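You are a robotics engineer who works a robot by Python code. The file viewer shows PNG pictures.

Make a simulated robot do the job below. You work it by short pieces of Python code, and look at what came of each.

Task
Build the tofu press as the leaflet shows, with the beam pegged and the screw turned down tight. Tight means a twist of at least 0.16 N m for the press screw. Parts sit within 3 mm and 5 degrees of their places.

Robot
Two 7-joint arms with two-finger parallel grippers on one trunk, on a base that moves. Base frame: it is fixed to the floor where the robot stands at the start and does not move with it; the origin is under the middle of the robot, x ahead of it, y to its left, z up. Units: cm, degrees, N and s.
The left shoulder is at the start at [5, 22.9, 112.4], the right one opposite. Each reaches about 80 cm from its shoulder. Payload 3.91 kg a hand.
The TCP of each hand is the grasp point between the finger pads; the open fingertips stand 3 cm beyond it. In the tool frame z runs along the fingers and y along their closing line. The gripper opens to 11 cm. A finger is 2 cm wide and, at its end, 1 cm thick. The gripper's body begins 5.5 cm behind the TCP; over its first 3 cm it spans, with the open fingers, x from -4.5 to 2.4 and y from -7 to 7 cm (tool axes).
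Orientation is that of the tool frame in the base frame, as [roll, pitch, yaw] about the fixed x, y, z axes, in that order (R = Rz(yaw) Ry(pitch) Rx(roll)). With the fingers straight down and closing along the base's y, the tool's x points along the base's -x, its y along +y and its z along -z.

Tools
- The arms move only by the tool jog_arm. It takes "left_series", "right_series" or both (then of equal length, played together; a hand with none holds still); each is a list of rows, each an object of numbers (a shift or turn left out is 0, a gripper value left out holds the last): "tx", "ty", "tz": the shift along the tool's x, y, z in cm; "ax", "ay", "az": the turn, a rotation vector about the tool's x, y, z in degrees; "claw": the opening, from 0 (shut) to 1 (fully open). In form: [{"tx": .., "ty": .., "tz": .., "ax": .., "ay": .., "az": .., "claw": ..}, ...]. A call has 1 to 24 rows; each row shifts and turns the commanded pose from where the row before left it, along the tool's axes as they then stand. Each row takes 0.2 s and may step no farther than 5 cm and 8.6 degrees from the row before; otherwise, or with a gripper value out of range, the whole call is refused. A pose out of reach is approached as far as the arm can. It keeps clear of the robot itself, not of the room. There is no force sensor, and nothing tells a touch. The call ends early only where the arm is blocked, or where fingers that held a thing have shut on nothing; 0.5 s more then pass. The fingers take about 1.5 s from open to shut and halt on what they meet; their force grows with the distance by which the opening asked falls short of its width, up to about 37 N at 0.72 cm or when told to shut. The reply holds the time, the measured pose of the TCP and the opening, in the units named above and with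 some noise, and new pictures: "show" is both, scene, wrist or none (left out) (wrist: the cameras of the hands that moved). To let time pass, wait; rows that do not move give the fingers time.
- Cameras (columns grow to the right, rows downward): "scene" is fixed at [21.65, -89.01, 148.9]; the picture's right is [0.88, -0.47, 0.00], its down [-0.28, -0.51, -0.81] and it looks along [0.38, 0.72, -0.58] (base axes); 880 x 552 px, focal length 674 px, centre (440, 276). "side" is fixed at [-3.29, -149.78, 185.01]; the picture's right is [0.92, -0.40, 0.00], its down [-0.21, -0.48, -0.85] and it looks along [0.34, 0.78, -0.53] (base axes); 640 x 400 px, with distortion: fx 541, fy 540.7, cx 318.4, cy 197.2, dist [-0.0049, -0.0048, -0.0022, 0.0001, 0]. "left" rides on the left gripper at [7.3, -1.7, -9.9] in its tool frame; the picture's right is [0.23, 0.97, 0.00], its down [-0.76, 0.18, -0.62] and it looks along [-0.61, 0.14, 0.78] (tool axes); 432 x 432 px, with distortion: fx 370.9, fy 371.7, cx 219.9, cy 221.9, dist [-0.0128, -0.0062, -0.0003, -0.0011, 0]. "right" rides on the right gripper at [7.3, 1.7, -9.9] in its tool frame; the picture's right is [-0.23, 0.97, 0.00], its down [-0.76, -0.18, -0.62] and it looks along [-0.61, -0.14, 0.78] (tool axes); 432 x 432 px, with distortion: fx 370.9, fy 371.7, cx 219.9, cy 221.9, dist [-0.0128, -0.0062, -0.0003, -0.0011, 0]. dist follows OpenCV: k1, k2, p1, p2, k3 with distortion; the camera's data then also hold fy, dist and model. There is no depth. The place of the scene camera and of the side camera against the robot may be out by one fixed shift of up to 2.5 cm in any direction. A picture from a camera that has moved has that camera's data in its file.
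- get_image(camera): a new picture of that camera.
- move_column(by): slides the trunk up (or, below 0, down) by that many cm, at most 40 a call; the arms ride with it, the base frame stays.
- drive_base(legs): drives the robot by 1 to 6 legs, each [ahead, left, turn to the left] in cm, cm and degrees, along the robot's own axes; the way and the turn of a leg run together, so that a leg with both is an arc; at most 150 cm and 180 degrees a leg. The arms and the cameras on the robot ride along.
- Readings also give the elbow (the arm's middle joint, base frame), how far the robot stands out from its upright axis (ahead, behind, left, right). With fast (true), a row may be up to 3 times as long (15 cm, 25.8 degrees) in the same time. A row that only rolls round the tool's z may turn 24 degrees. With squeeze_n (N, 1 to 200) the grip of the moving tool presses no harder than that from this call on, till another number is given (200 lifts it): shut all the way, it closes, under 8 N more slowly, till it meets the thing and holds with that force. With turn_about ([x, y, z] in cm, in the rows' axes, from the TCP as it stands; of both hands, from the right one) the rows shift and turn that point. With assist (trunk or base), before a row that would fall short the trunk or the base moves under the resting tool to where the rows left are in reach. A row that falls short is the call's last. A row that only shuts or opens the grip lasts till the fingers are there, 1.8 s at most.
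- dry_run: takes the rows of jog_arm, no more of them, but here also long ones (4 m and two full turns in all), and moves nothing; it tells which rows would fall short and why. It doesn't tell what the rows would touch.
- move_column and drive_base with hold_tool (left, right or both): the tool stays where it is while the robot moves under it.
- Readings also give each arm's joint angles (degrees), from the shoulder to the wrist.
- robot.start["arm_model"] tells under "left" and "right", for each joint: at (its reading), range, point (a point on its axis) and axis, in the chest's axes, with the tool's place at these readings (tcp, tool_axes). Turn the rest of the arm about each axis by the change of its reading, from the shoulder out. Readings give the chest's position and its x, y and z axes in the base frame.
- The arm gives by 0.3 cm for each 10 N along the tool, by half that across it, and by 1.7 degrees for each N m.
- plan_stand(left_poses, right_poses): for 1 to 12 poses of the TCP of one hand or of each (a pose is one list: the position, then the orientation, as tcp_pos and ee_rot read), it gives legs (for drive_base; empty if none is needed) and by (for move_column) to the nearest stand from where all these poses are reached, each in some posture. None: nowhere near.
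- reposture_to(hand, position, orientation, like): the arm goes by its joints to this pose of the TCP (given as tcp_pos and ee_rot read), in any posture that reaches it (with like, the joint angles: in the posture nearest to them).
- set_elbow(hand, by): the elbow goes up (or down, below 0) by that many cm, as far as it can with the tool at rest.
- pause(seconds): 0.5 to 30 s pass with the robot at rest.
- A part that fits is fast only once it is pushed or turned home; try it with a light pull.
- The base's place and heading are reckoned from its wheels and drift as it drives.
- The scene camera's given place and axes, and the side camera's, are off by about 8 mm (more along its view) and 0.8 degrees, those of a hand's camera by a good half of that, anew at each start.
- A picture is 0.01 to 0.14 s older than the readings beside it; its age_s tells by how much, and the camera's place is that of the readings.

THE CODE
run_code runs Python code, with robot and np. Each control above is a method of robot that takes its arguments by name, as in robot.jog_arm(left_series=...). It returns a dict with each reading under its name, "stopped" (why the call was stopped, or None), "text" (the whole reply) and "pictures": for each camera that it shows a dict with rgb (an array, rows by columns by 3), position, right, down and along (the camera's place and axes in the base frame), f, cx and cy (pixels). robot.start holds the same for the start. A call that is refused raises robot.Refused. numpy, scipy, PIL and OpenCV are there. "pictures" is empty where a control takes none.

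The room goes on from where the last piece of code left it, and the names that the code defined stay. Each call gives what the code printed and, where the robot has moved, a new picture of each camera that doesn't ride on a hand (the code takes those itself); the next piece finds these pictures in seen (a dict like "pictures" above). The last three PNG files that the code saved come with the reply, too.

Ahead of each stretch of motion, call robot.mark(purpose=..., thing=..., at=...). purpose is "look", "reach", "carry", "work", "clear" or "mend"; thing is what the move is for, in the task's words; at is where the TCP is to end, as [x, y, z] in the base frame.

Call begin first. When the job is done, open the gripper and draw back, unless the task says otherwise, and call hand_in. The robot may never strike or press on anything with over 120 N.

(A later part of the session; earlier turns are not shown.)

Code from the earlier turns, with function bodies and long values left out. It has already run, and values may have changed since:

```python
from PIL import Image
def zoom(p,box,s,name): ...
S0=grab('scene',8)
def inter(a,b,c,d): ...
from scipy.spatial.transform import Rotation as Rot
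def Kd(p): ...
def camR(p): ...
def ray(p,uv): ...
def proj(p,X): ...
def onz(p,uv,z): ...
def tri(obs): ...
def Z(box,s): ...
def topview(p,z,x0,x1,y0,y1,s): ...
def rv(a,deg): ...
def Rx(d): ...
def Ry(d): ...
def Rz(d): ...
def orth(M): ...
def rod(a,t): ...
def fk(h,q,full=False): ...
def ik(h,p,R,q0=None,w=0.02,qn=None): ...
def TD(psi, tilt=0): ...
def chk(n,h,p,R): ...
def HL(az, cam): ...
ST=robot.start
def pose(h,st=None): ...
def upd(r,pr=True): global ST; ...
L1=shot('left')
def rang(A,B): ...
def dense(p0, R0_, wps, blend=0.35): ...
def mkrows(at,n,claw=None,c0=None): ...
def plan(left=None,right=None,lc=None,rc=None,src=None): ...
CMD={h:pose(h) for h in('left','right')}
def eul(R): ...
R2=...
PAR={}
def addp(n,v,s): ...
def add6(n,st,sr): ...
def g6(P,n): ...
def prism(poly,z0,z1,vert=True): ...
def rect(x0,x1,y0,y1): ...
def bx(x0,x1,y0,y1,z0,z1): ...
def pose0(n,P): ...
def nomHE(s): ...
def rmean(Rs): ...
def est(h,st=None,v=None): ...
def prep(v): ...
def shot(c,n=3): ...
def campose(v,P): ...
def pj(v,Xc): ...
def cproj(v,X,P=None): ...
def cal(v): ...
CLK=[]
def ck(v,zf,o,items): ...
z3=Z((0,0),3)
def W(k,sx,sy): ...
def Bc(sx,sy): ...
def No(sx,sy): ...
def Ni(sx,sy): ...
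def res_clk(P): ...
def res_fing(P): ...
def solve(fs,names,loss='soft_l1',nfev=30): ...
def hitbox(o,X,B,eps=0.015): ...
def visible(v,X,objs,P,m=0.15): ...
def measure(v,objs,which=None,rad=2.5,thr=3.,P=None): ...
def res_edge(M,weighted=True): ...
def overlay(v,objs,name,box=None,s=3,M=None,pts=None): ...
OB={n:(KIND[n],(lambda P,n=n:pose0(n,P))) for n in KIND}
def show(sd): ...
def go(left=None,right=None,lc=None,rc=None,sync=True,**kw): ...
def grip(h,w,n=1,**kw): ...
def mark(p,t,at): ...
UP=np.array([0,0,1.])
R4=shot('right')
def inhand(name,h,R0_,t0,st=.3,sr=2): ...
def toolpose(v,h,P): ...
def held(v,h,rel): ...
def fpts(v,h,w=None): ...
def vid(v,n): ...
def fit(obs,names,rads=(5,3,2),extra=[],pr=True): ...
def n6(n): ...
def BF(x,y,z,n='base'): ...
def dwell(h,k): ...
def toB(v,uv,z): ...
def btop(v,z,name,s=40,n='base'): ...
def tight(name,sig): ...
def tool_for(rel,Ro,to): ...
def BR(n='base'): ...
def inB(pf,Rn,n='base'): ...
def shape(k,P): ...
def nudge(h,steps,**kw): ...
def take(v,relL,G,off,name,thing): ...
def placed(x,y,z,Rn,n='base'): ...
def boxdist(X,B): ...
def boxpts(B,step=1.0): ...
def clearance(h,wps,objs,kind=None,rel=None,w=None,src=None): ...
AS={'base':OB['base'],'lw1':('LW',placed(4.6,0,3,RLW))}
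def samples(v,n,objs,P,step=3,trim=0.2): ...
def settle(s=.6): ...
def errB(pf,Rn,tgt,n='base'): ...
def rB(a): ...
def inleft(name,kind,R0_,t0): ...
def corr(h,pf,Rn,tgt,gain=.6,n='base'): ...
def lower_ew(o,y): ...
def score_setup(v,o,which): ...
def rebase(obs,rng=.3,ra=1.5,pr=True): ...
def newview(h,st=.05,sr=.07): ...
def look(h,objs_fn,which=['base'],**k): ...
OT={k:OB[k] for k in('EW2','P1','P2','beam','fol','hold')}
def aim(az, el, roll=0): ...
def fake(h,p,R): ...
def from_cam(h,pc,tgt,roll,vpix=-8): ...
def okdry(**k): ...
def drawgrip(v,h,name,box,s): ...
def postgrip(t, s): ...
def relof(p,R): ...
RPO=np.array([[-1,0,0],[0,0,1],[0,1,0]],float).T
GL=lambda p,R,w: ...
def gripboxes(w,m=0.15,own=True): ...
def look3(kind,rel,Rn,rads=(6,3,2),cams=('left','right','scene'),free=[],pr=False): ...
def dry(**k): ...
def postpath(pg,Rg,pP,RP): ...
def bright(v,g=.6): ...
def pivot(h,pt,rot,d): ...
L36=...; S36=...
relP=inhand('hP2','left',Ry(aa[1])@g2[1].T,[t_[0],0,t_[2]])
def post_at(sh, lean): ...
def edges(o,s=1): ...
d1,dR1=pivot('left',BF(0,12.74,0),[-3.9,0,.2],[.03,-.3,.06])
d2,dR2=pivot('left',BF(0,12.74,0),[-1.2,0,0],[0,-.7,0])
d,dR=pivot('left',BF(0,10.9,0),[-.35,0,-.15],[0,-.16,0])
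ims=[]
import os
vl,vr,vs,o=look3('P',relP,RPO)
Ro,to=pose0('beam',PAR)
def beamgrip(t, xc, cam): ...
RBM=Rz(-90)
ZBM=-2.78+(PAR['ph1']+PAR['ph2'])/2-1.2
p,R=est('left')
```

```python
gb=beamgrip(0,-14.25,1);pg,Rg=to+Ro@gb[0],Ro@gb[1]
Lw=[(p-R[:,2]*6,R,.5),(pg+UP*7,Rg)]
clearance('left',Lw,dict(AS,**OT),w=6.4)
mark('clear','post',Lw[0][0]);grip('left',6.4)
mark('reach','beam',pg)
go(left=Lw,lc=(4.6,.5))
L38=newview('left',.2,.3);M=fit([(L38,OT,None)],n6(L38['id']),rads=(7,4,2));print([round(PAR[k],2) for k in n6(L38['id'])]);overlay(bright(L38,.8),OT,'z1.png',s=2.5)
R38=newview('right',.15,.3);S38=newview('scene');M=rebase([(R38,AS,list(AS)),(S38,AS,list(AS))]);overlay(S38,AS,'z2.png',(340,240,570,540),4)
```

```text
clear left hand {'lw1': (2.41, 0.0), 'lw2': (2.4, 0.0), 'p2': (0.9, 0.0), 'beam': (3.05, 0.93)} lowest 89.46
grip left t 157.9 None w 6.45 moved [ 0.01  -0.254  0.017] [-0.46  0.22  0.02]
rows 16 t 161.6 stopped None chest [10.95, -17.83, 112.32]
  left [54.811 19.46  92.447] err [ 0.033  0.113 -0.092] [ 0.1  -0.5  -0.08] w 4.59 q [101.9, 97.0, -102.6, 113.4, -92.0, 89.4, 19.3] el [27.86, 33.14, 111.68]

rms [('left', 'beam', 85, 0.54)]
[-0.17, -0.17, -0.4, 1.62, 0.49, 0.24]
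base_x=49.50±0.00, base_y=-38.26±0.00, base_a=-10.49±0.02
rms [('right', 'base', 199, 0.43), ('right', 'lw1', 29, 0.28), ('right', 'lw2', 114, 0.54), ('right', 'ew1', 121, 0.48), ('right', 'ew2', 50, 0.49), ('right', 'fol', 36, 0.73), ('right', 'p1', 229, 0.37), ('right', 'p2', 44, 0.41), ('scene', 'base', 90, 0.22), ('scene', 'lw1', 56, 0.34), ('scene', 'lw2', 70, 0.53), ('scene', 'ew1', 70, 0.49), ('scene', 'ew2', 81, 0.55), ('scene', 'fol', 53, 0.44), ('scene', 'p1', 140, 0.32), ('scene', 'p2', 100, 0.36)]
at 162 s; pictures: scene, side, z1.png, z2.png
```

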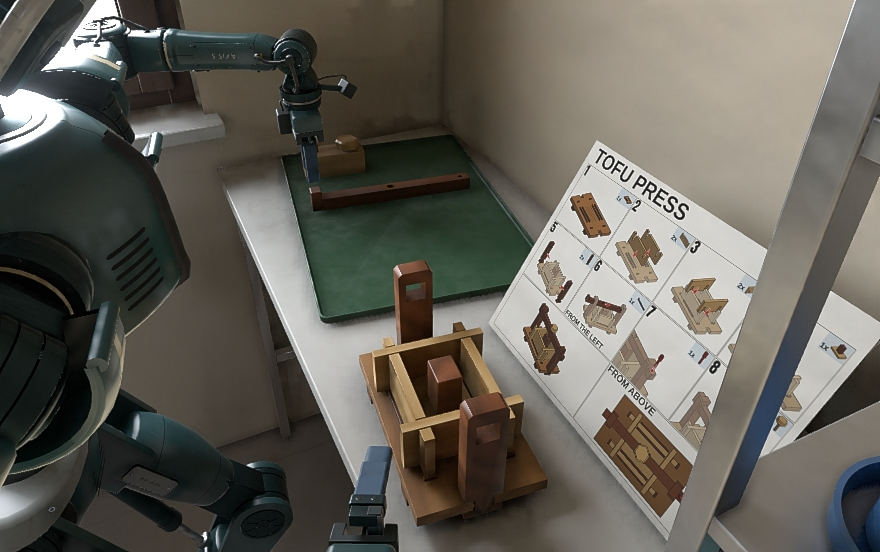

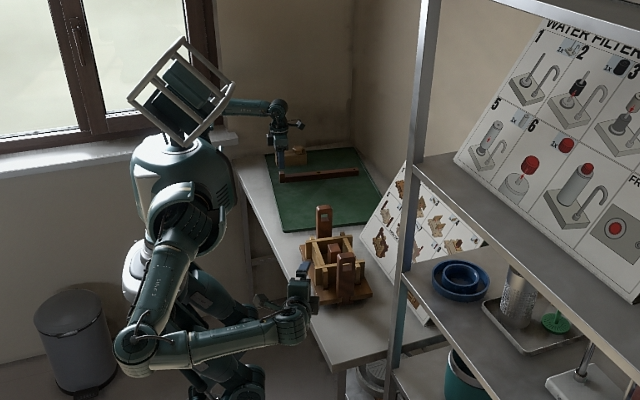

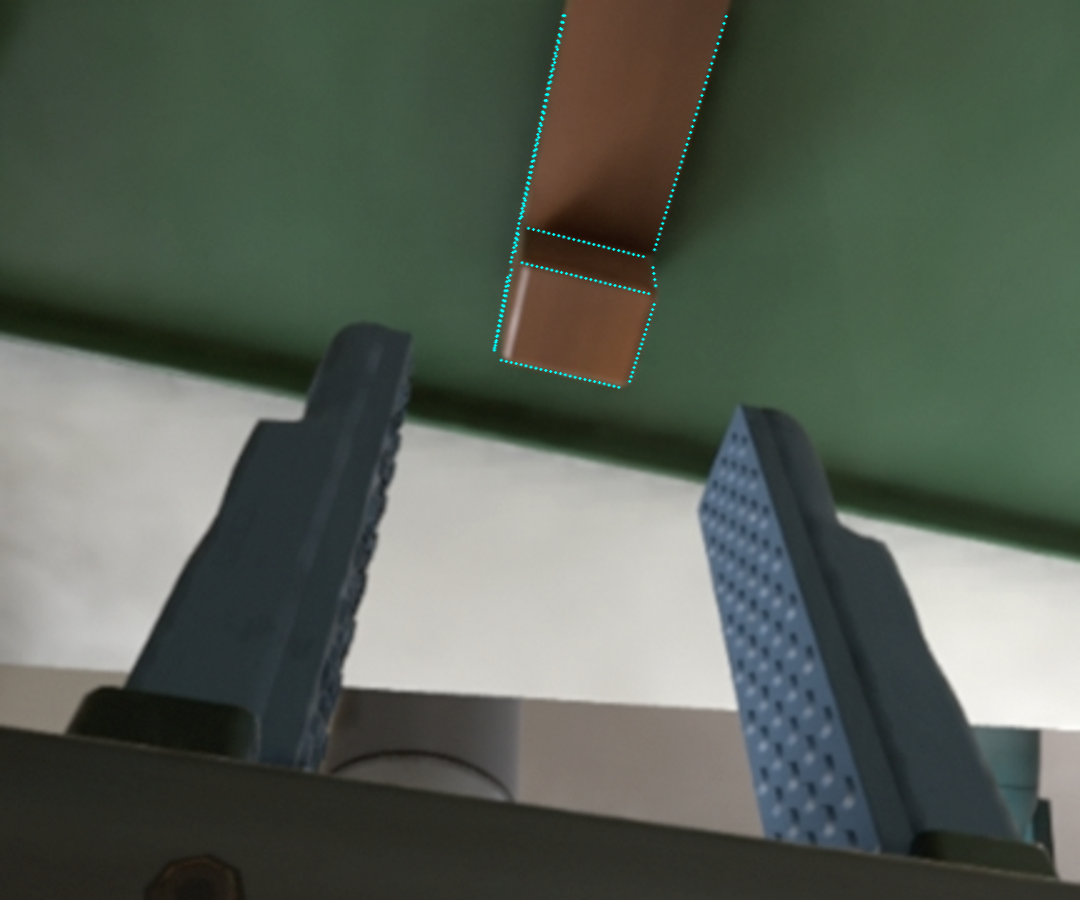

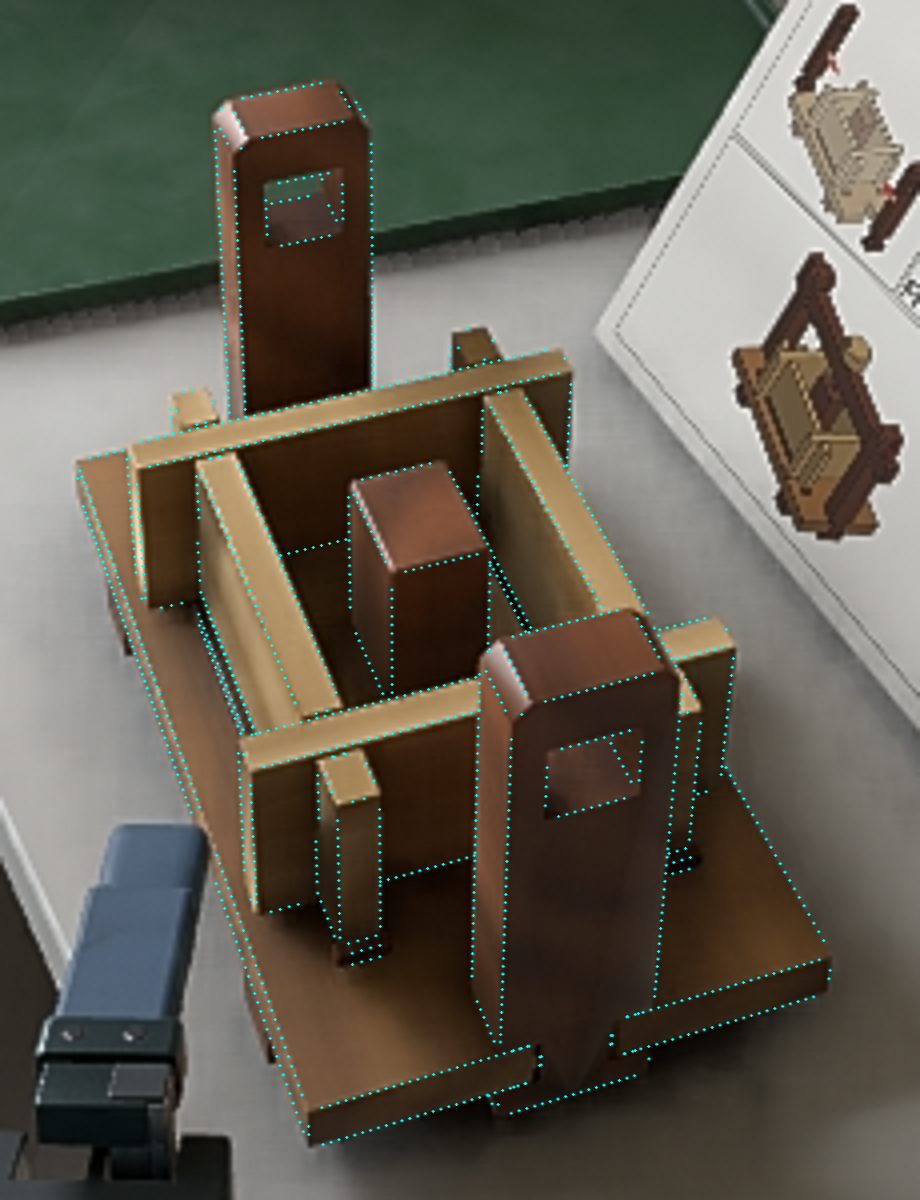

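```python
addp('BW',2.45,.2);_shape2=shape
def shape(k,P):
    if k=='beam':
        w=P['Bw']/2;W_=P['BW']/2
        E=prism(rect(-P['Bs'],P['Bt'],-w,w),0,P['Bh'])+prism(rect(-P['Be'],-P['Bs'],-W_,W_),0,P['BH'])
        E=[e for e in E if not(e[0][0]==e[1][0]==-P['Bs'] and e[0][2]==0)]
        return np.array(E,float),np.array([bx(-P['Be'],P['Bt'],-w,w,0,P['Bh']),bx(-P['Be'],-P['Bs'],-W_,W_,0,P['BH'])])
    return _shape2(k,P)
CLK0=CLK;CLK=[c for c in CLK0 if c[1]=='beam' and 'BH' not in c[4]]
for i in range(6): ck(L36,z3,'beam',[('(0,0,Bh)',1069.5,288)])
add6(L38['id']+'_',.08,.1);ob={'beam':OB['beam']};OT2=dict(OT,P2=OB['P2'])
M=fit([(L38,ob,None),(L36,OT2,['beam']),(L1,OB,['beam']),(S0,OB,['beam']),(R2,OB,['beam']),(S36,OT2,['beam'])],['BW','Bs','Be','BH','Bt','Bp','beam_x','beam_y','beam_a']+n6(L38['id']),rads=(4,3,2),extra=[res_clk]);print([round(PAR[k],2) for k in n6(L38['id'])])
Ro,to=pose0('beam',PAR);gb=beamgrip(0,-PAR['Bs']-1.12,1);pg,Rg=to+Ro@gb[0],Ro@gb[1]
dv=g6(PAR,L38['id']+'_')[1]*[1,1,0]
go(left=[(pg-dv+UP*4.5,Rg,.4),(pg-dv+UP*1.5,Rg,.35),(pg-dv,Rg,.2)])
L39=newview('left',.08,.1);M=fit([(L39,ob,None)],n6(L39['id']),rads=(7,4,2));print([round(PAR[k],2) for k in n6(L39['id'])])
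pt,Rt=toolpose(L39,'left',PAR);print('tool in beam',Ro.T@(pt-to),gb[0],np.degrees(Rot.from_matrix(Rt.T@Rg).as_rotvec()))
overlay(bright(L39,.8),OT,'z1.png',s=2.5)
```

```text
BW=2.30±0.01, Bs=13.12±0.02, Be=14.93±0.02, BH=4.06±0.03, Bt=15.51±0.03, Bp=13.90±0.07, beam_x=68.70±0.01, beam_y=16.34±0.00, beam_a=-12.21±0.03
rms [('left', 'beam', 88, 0.56), ('left', 'beam', 226, 0.27), ('left', 'beam', 261, 0.37), ('scene', 'beam', 146, 0.33), ('right', 'beam', 147, 0.24), ('scene', 'beam', 146, 0.34)]
[-0.07, 0.1, -0.15, -0.03, 0.15, 0.03]
rows 5 t 163.0 stopped None chest [10.95, -17.82, 112.31]
  left [54.811 19.316 85.526] err [-0.046  0.056 -0.013] [-0.05  0.25 -0.  ] w 4.59 q [94.1, 94.5, -108.6, 111.0, -95.4, 76.8, 20.0] el [29.35, 33.12, 111.82]

rms [('left', 'beam', 170, 0.49)]
[0.06, 0.09, 0.04, 0.04, 0.21, 0.11]
tool in beam [-14.235   0.027   3.225] [-14.236   0.      3.15 ] [0.13  0.483 0.132]
at 163 s; pictures: scene, side, z1.png
```

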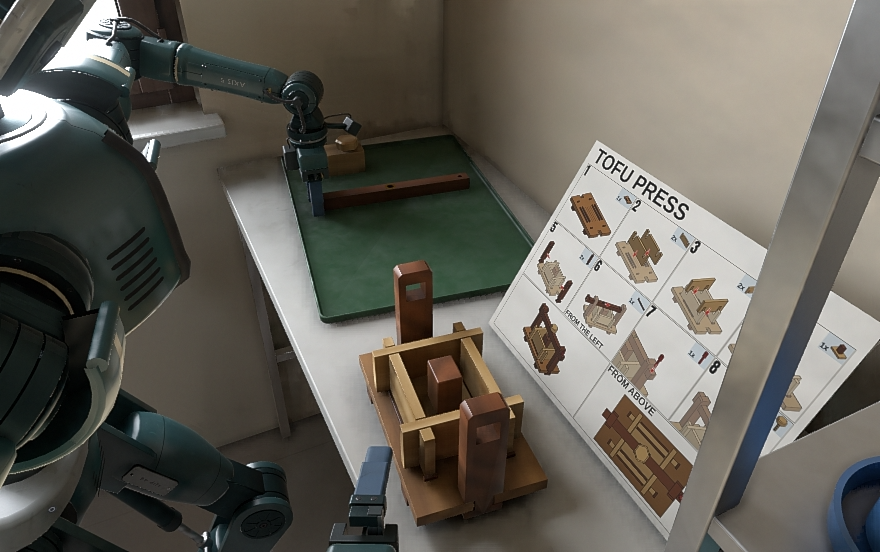

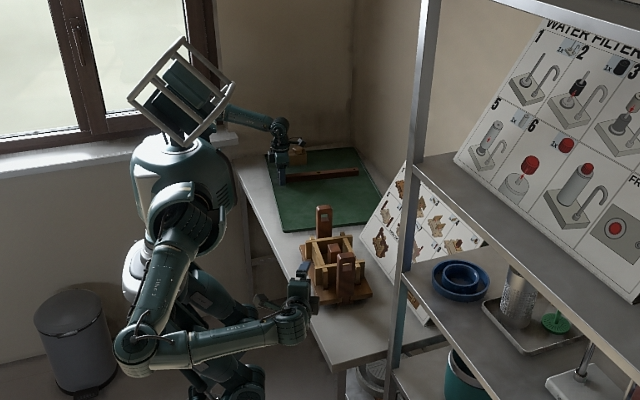

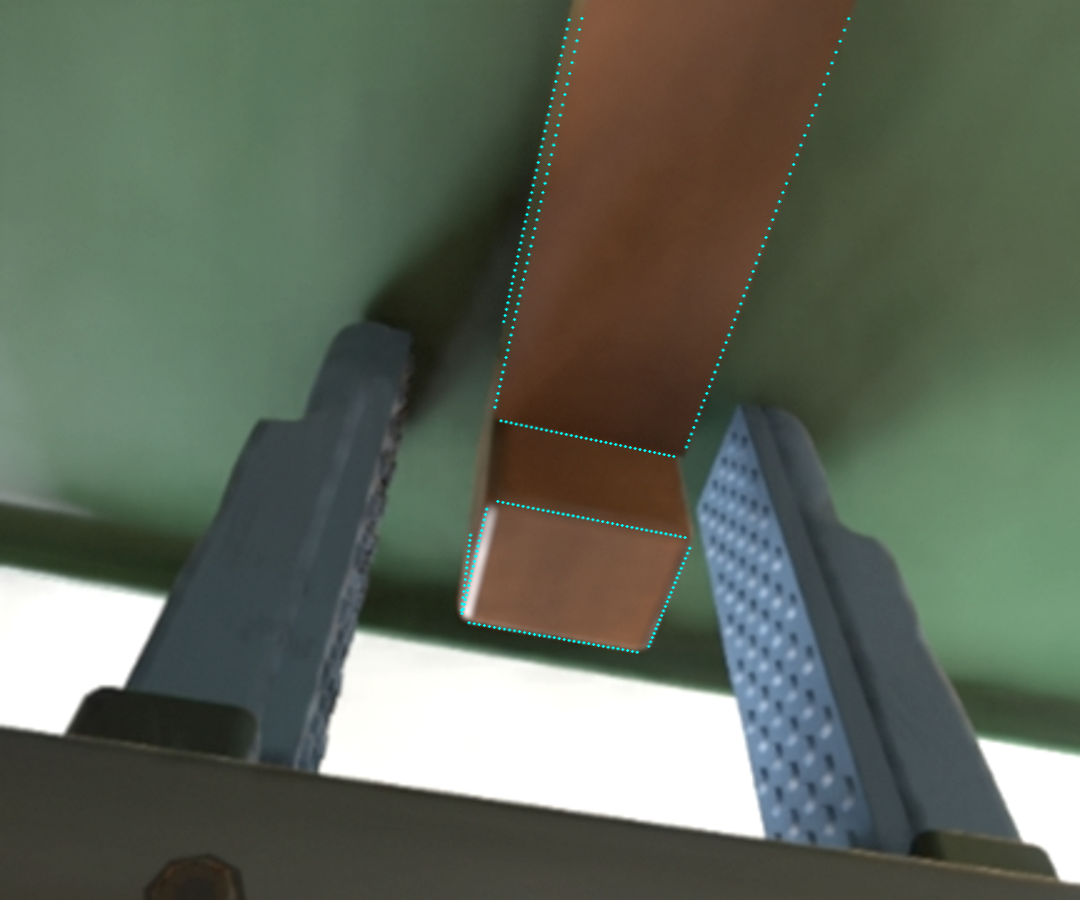

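```python
relB=inhand('hB','left',Ry(.4)@gb[1].T,Ry(.4)@(-gb[1].T@np.array([-14.235,0,3.2])))
# turn about the grip, not about the beam's middle
def relB(P):
    a,b=g6(P,'hB_');return a@Ry(.4)@gb[1].T,a@Ry(.4)@(-gb[1].T@np.array([-14.235,0,3.2]))+b
tight('hB',[.06,.03,.08,.2,1,.4])
grip('left',0);assert 2.0<ST['left_width']<2.6
p,R=est('left');mark('carry','beam',BF(0,43,ZBM+3.2))
go(left=[(p+UP*2.5,R,.15)],lc=0)
L40=newview('left',.08,.15);S40=newview('scene');ob={'w':('beam',held(L40,'left',relB))}
overlay(S40,ob,'z1.png',(290,140,490,230),7);overlay(bright(L40,.8),ob,'z2.png',s=2.5)
```

```text
grip left t 163.8 None w 2.39 moved [-0.018 -0.032  0.007] [-0.02 -0.05 -0.05]
rows 4 t 164.9 stopped None chest [10.96, -17.82, 112.31]
  left [54.81  19.329 88.052] err [0.016 0.045 0.019] [-0.15  0.18  0.17] w 2.34 q [95.6, 95.6, -105.1, 112.0, -93.7, 81.6, 19.6] el [28.6, 33.34, 111.79]
at 165 s; pictures: scene, side, z1.png, z2.png
```

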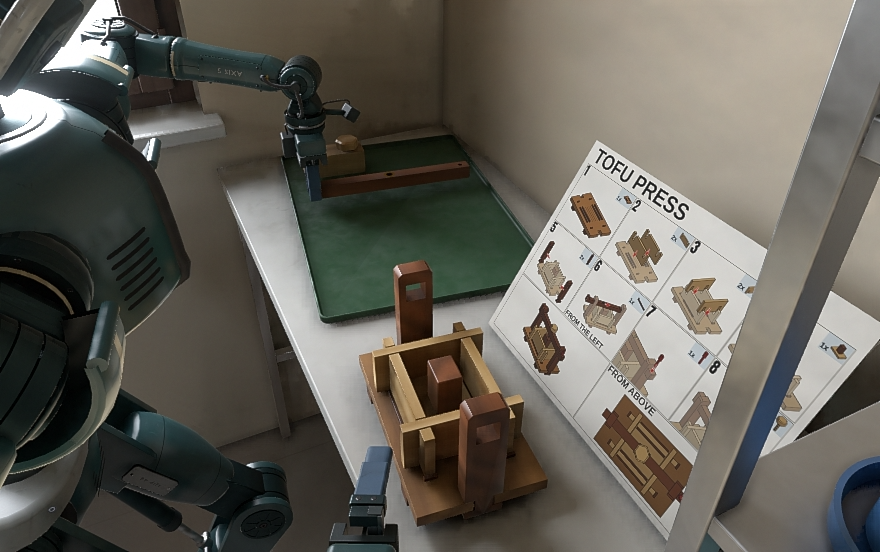

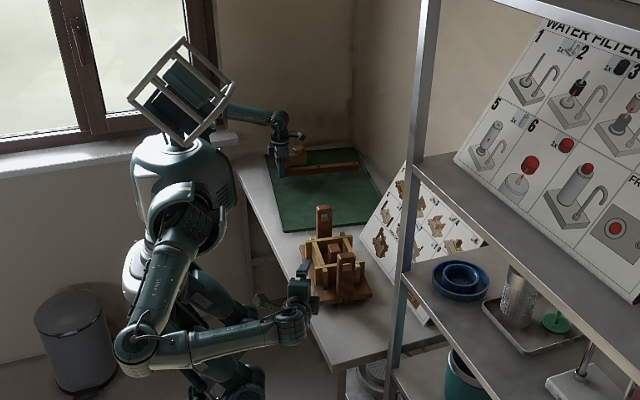

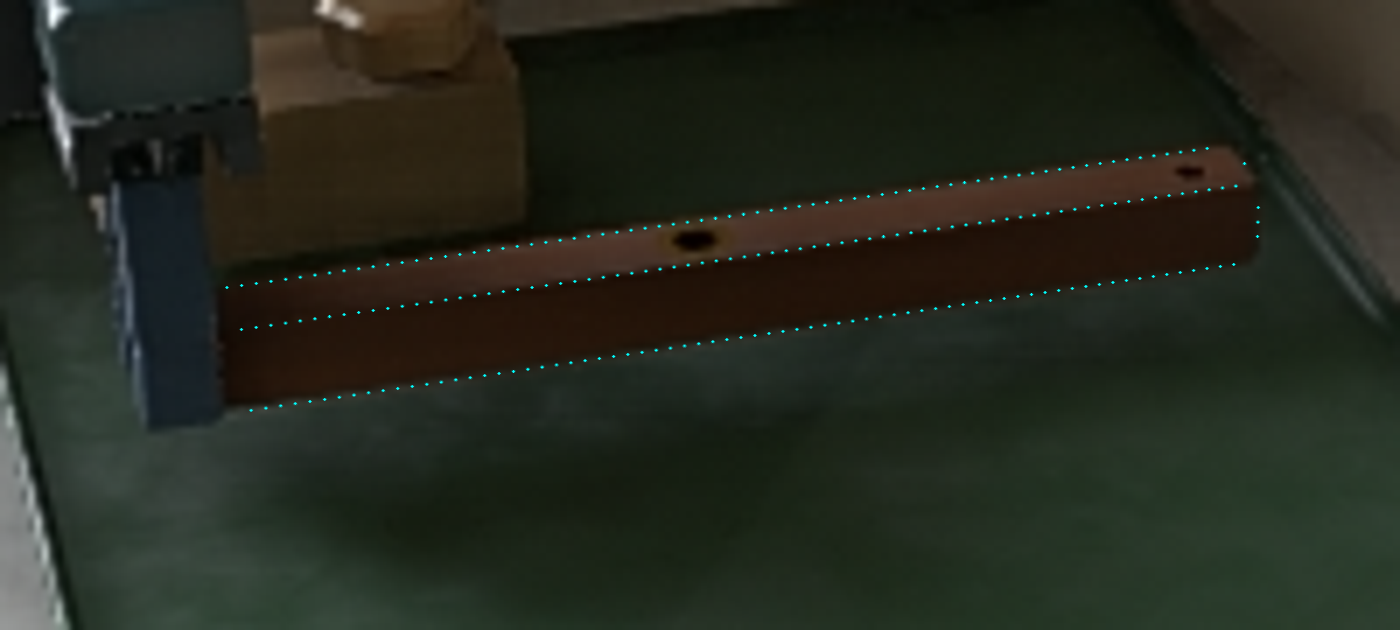

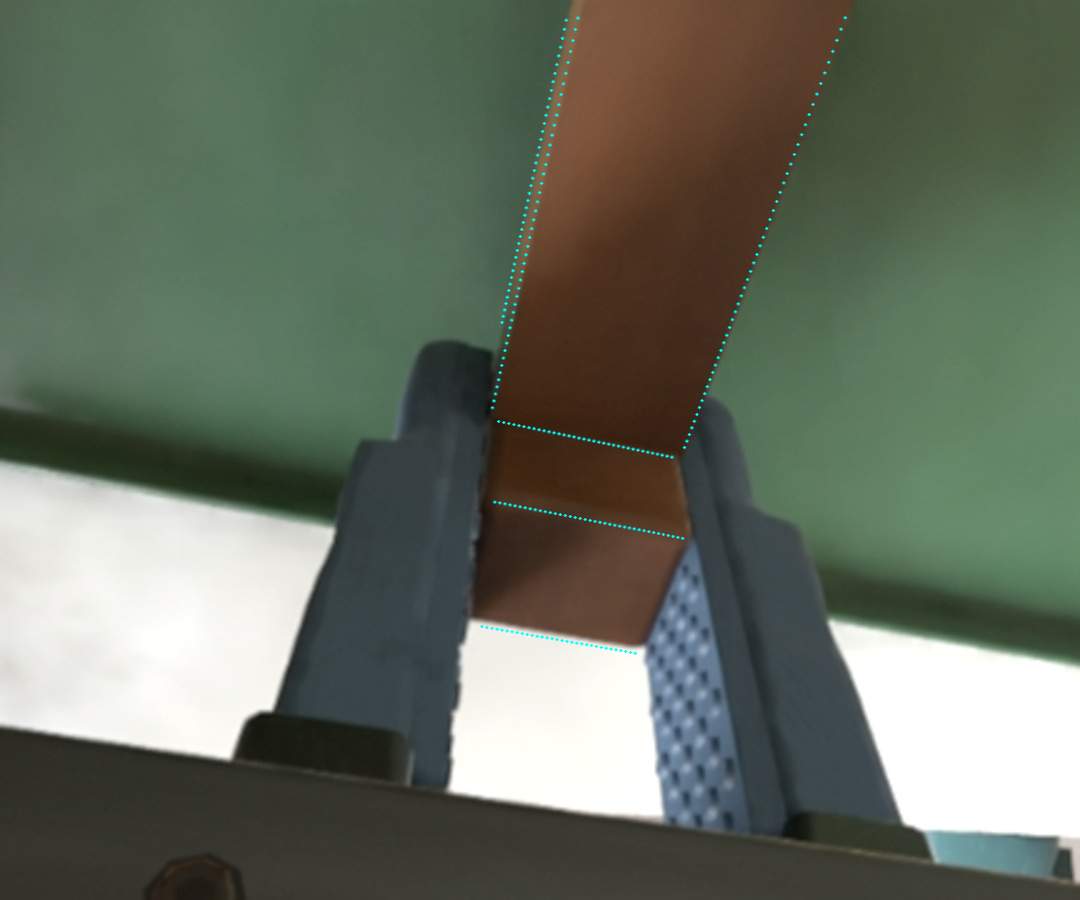

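```python
OT.pop('beam');ZH=ZBM+1.2
def Rbeam(pitch,yaw): return Rz(-90-yaw)@Ry(-pitch)
def beam_at(tip,pitch=0,yaw=0):
    Rn=Rbeam(pitch,yaw);return tool_for(relB,BR()@Rn,BF(*(np.array(tip)-Rn@[PAR['Bt'],0,1.2])))
pA,RA=beam_at([-.25,15.5,ZH+.3],4.5,4.5);p,R=est('left')
Lc=[(p+UP*3,R,.4),(pA+BR()@[0,2.5,0],RA,.6),(pA,RA,.25)]
clearance('left',Lc,dict(AS,**OT),'beam',relB)
pr_,Rr=est('right');pc=campose(R38,PAR)[1];Rw_=[(pc+Rz(8)@(pr_-pc),Rz(8)@Rr)]
r=dry(left=Lc+[beam_at([0,12,ZH]),beam_at([0,-15.5,ZH])],right=Rw_)
def tipinfo(o):
    R,t=o['w'][1](PAR);Rb,tb=pose0('base',PAR);R=Rb.T@R;t=Rb.T@(t-tb);tip=t+R@[PAR['Bt'],0,1.2];d=R[:,0]
    at=lambda y:(tip+d*(y-tip[1])/d[1]-[0,0,ZH]).round(3)
    pitch,yaw=np.degrees(np.arcsin(d[2])),np.degrees(np.arctan2(-d[0],-d[1]));roll=np.degrees(np.arcsin(R[2,1]))
    print('tip',(tip-[0,0,ZH]).round(3),'at left post',at(11.9),'at right post',at(-10.8),'pitch %.2f yaw %.2f roll %.2f'%(pitch,yaw,roll));return tip,pitch,yaw,roll
if 'every row is in reach' in r:
    mark('carry','beam',pA)
    go(left=Lc,right=Rw_,lc=0)
    vl,vr,vs,o=look3('beam',relB,RBM,rads=(8,4,2),free=n6('hB'),pr=True);tipinfo(o)
    overlay(bright(vr,.8),o,'z1.png',(220,0,380,130),8);overlay(bright(vs,.8),o,'z2.png',(340,160,460,320),6);overlay(bright(vl,.8),o,'z3.png',s=2)
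```

```text
clear left hand {} lowest 85.03
clear left part {'p2': (2.34, 1.0)} lowest 84.84
rows [31, 31]
every row is in reach
rows 24 t 170.1 stopped None chest [10.96, -17.83, 112.34]
  left [59.998  5.844 95.321] err [ 0.212  0.018 -0.049] [0.05 0.1  0.08] w 2.34 q [103.8, 73.6, -102.6, 108.4, -82.7, 87.2, -55.7] el [39.01, 28.58, 114.55]
  right [ 32.392 -55.033  96.552] err [ 0.149  0.055 -0.129] [-0.2  -0.19  0.01] w 11.01 q [139.4, 117.4, -142.5, 116.9, -41.4, 74.5, -172.6] el [-4.5, -66.22, 101.33]
base_x=49.50±0.00, base_y=-38.26±0.00, base_a=-10.50±0.02, hB_0=-0.10±0.02, hB_1=0.05±0.01, hB_2=0.17±0.02, hB_3=-0.07±0.13, hB_4=3.24±0.28, hB_5=-0.53±0.13
rms [('left', 'w', 145, 0.58), ('right', 'base', 256, 0.44), ('right', 'lw1', 28, 0.54), ('right', 'lw2', 116, 0.56), ('right', 'ew1', 122, 0.52), ('right', 'ew2', 91, 0.55), ('right', 'fol', 34, 0.71), ('right', 'p1', 235, 0.45), ('right', 'p2', 99, 0.32), ('right', 'w', 15, 0.22), ('scene', 'base', 90, 0.21), ('scene', 'lw1', 56, 0.33), ('scene', 'lw2', 70, 0.62), ('scene', 'ew1', 70, 0.46), ('scene', 'ew2', 81, 0.59), ('scene', 'fol', 53, 0.45), ('scene', 'p1', 140, 0.39), ('scene', 'p2', 96, 0.37), ('scene', 'w', 92, 0.59)]
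L [0.03, 0.04, 0.11, 3.22, -0.43, -0.53] R [-0.11, 0.02, 0.04, -0.0, 0.0, -0.17] base [49.5, -38.26, -10.5] rms 0.48
in base: [ 1.103 31.046  8.044] [-4.44  0.81 -4.39]
tip [-0.053 15.72   0.204] at left post [-0.345 11.9    0.504] at right post [ -2.077 -10.8     2.283] pitch 4.47 yaw 4.36 roll -0.64
at 170 s; pictures: scene, side, z1.png, z2.png, z3.png
```

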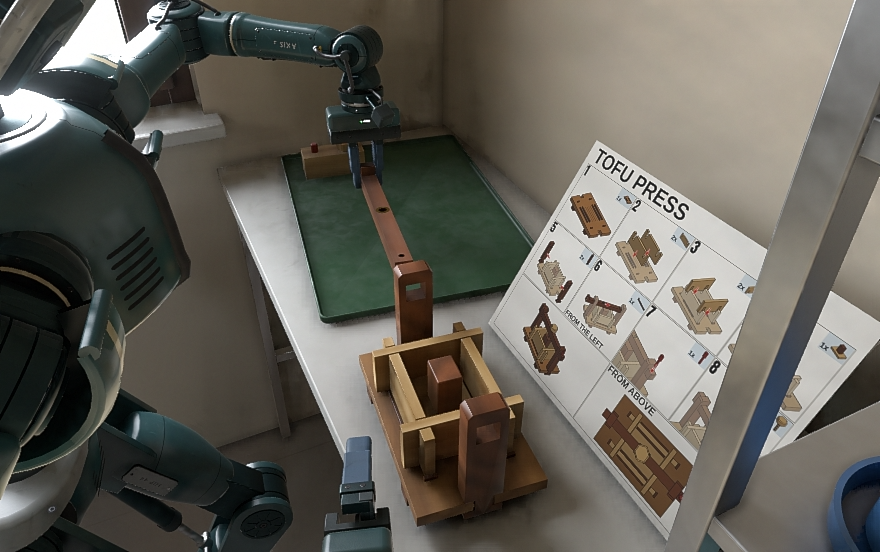

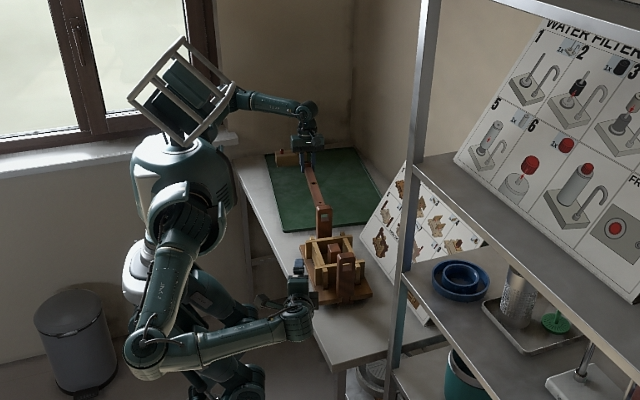

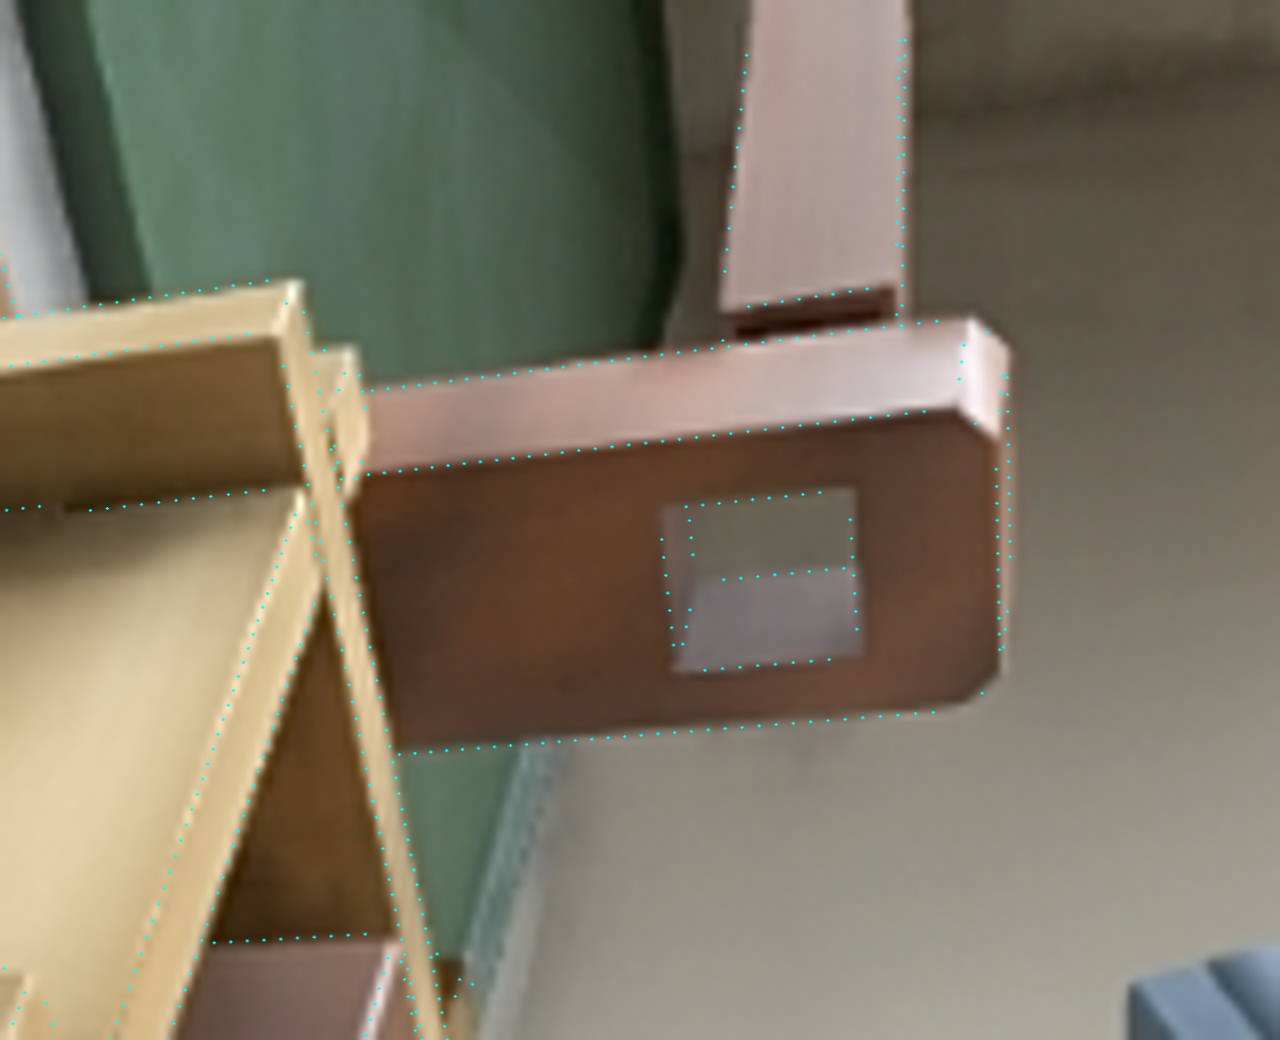

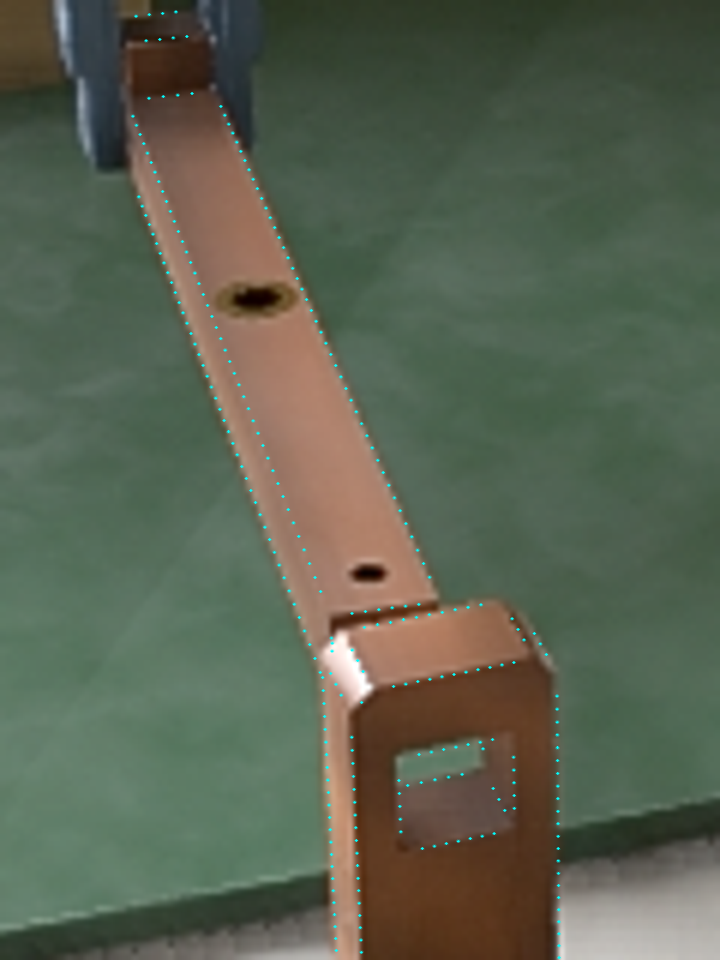

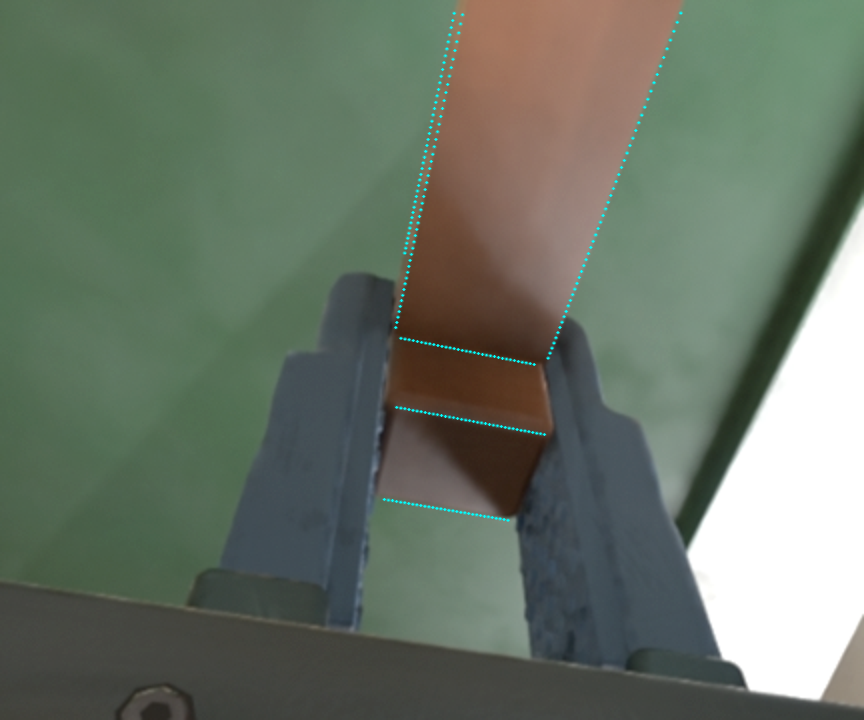

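```python
tight('hB',[.06,.03,.08,.2,1,.4])
for n in('p1','p2'):
    for i,s in enumerate([.03,.05,.02,1,.5,.7]): addp(f'{n}_{i}',0,s)
def postpf(n,y):
    def pf(P):
        R,t=pose0('base',P);a,b=g6(P,n+'_');return R@a@RPO,t+R@(np.array([0,y,0])+b+a@[0,0,-2.78])
    return pf
AS['p1']=('P',postpf('p1',-11.9));AS['p2']=('P',postpf('p2',11.9))
def lookB(rads=(7,4,2),left=False):
    vl=newview('left',.15,.4);vr=newview('right',.15,.3);vs=newview('scene')
    o=dict(AS,w=('beam',held(vl,'left',relB)));obs=[(vr,o,list(o)),(vs,o,list(o))]+([(vl,o,list(AS))] if left else [])
    for k in 'xya': addp('base_'+k,PAR['base_'+k],.5)
    M=fit(obs,n6(vl['id'])+n6(vr['id'])+['base_x','base_y','base_a']+n6('p1')+n6('p2'),rads=rads,pr=False)
    f=lambda n:[round(PAR[k],2) for k in n6(n)]
    print('L',f(vl['id']),'R',f(vr['id']),'base',[round(PAR['base_'+k],2) for k in 'xya'],'rms %.2f'%res_edge(M,False)(PAR).std())
    Rb,tb=pose0('base',PAR)
    for n in('p2','p1'):
        R,t=AS[n][1](PAR);print(n,f(n),'hole',(Rb.T@(t+R@[0,ZH+2.78,0]-tb)-[0,0,ZH]).round(3))
    tipinfo(o);return vl,vr,vs,o
vl,vr,vs,o=lookB()
tip,pi,ya,ro=tipinfo(o)
mark('work','beam',beam_at([0,-15.5,ZH])[0])
nudge('left',[(BR()@(np.array([-.2,13.5,ZH+.27])-tip),.15),(BR()@[0,-.6,0],.05)])
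vl,vr,vs,o=lookB()
def picsL(): overlay(bright(vr,.8),o,'z1.png',(270,0,380,110),8);overlay(bright(vs,.8),o,'z2.png',(370,220,460,320),8)
picsL()
```

```text
L [-0.03, 0.05, 0.0, -0.0, -0.27, -0.05] R [-0.15, 0.01, 0.06, -0.06, -0.06, -0.18] base [49.5, -38.28, -10.57] rms 0.44
p2 [-0.05, 0.01, 0.02, -0.27, 0.03, 0.03] hole [-0.041 11.962  0.015]
p1 [-0.04, -0.03, 0.04, -0.15, 0.18, -0.41] hole [ -0.009 -11.903   0.038]
tip [-0.146 15.636  0.224] at left post [-0.434 11.9    0.511] at right post [ -2.19  -10.8     2.259] pitch 4.39 yaw 4.42 roll 0.15
tip [-0.146 15.636  0.224] at left post [-0.434 11.9    0.511] at right post [ -2.19  -10.8     2.259] pitch 4.39 yaw 4.42 roll 0.15
rows 6 t 171.4 stopped None chest [10.96, -17.83, 112.34]
  left [59.242  3.092 95.279] err [ 0.012 -0.054 -0.137] [-0.06  0.07  0.17] w 2.34 q [103.0, 70.7, -101.9, 110.6, -82.6, 86.3, -50.6] el [40.54, 27.57, 114.59]
L [-0.03, 0.04, 0.01, 0.1, -0.15, 0.02] R [-0.14, 0.01, 0.07, -0.06, -0.1, -0.12] base [49.5, -38.28, -10.56] rms 0.46
p2 [-0.08, 0.02, 0.03, 1.23, 0.16, 0.63] hole [-0.049 11.698  0.031]
p1 [-0.04, -0.02, 0.04, -0.13, 0.18, -0.39] hole [ -0.01  -11.901   0.038]
tip [-0.246 12.801  0.202] at left post [-0.313 11.9    0.271] at right post [ -2.004 -10.8     2.026] pitch 4.41 yaw 4.26 roll 0.04
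at 171 s; pictures: scene, side, z1.png, z2.png
```

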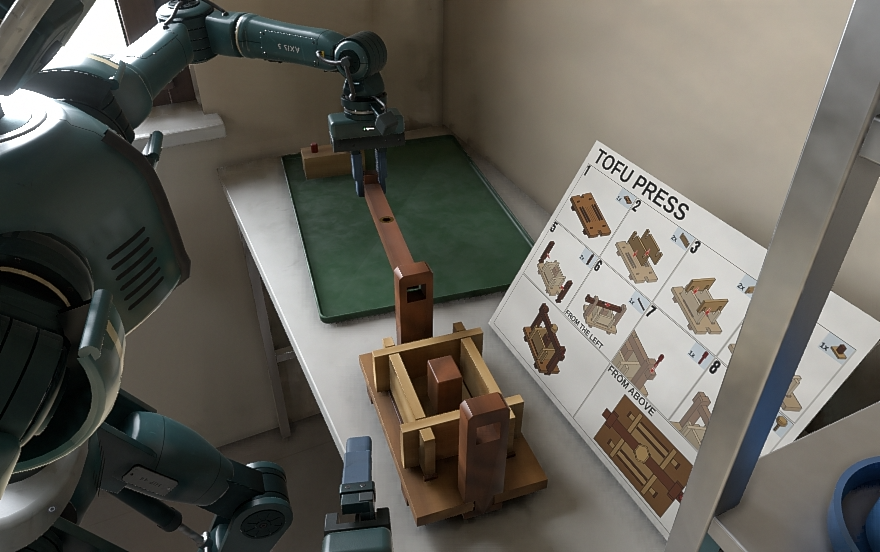

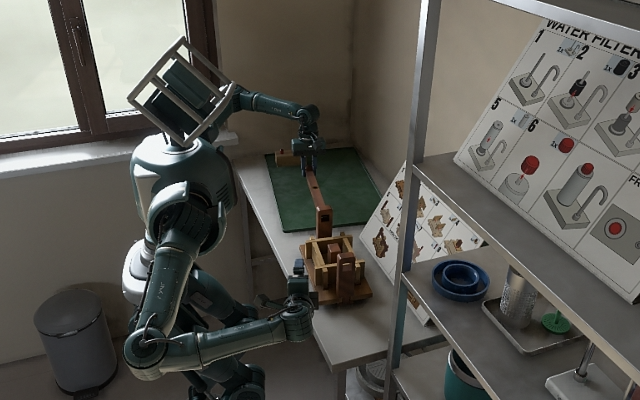

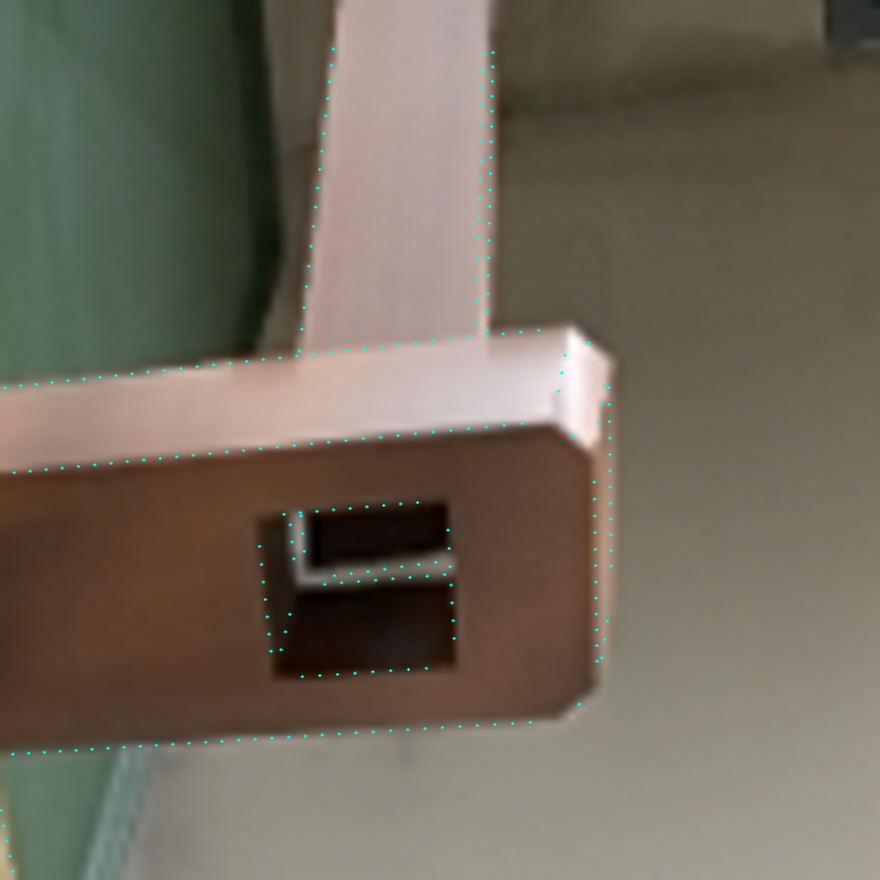

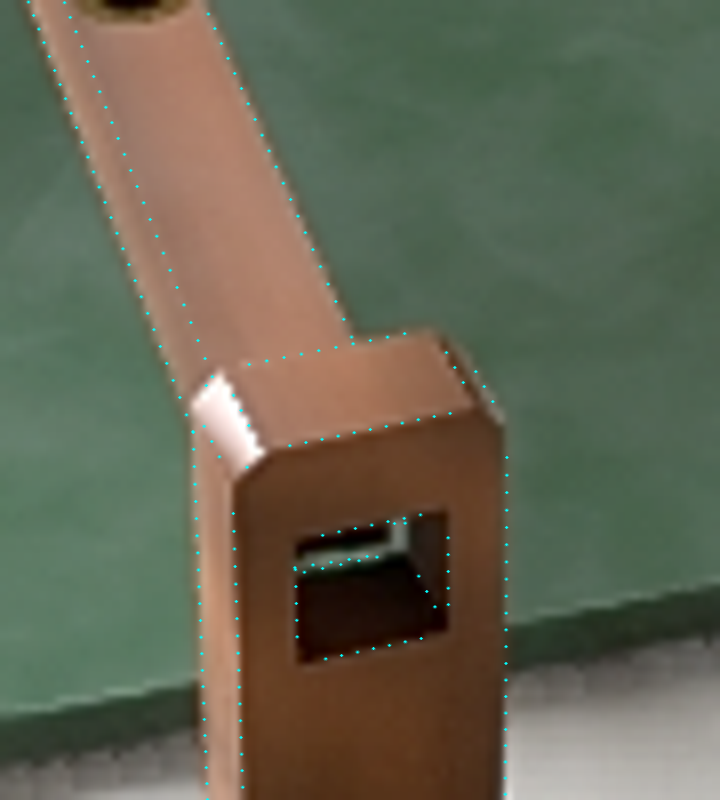

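```python
import inspect
mark('work','beam',CMD['left'][0]+BR()@[0.3,-.3,-.4])
r=nudge('left',[(BR()@[0.15,0,-.2],.1),(BR()@[0.2,-.15,-.2],.1)])
vl,vr,vs,o=lookB()
overlay(bright(vr,.8),o,'z1.png',(270,0,380,110),8);overlay(bright(vs,.8),o,'z2.png',(370,220,460,320),8)
from PIL import Image
Image.fromarray(vl['rgb']).resize((864,864)).save('z3.png')
```

```text
rows 2 t 172.3 stopped None chest [10.95, -17.82, 112.35]
  left [59.578  2.838 94.978] err [ 0.031 -0.097 -0.039] [-0.42  0.05 -0.15] w 2.34 q [102.4, 70.1, -101.9, 109.8, -82.6, 85.5, -51.1] el [40.76, 27.4, 114.76]
L [0.07, 0.25, -0.1, -0.08, 0.08, -0.11] R [-0.12, 0.01, 0.07, -0.05, -0.08, -0.11] base [49.5, -38.28, -10.56] rms 0.44
p2 [-0.07, 0.04, 0.02, 0.48, 0.18, 0.77] hole [-0.038 11.858  0.021]
p1 [-0.04, -0.02, 0.04, -0.09, 0.17, -0.37] hole [ -0.01  -11.9     0.037]
tip [-0.056 12.822  0.055] at left post [-0.132 11.9    0.136] at right post [ -1.995 -10.8     2.122] pitch 4.98 yaw 4.69 roll -0.01
at 172 s; pictures: scene, side, z1.png, z2.png, z3.png
```

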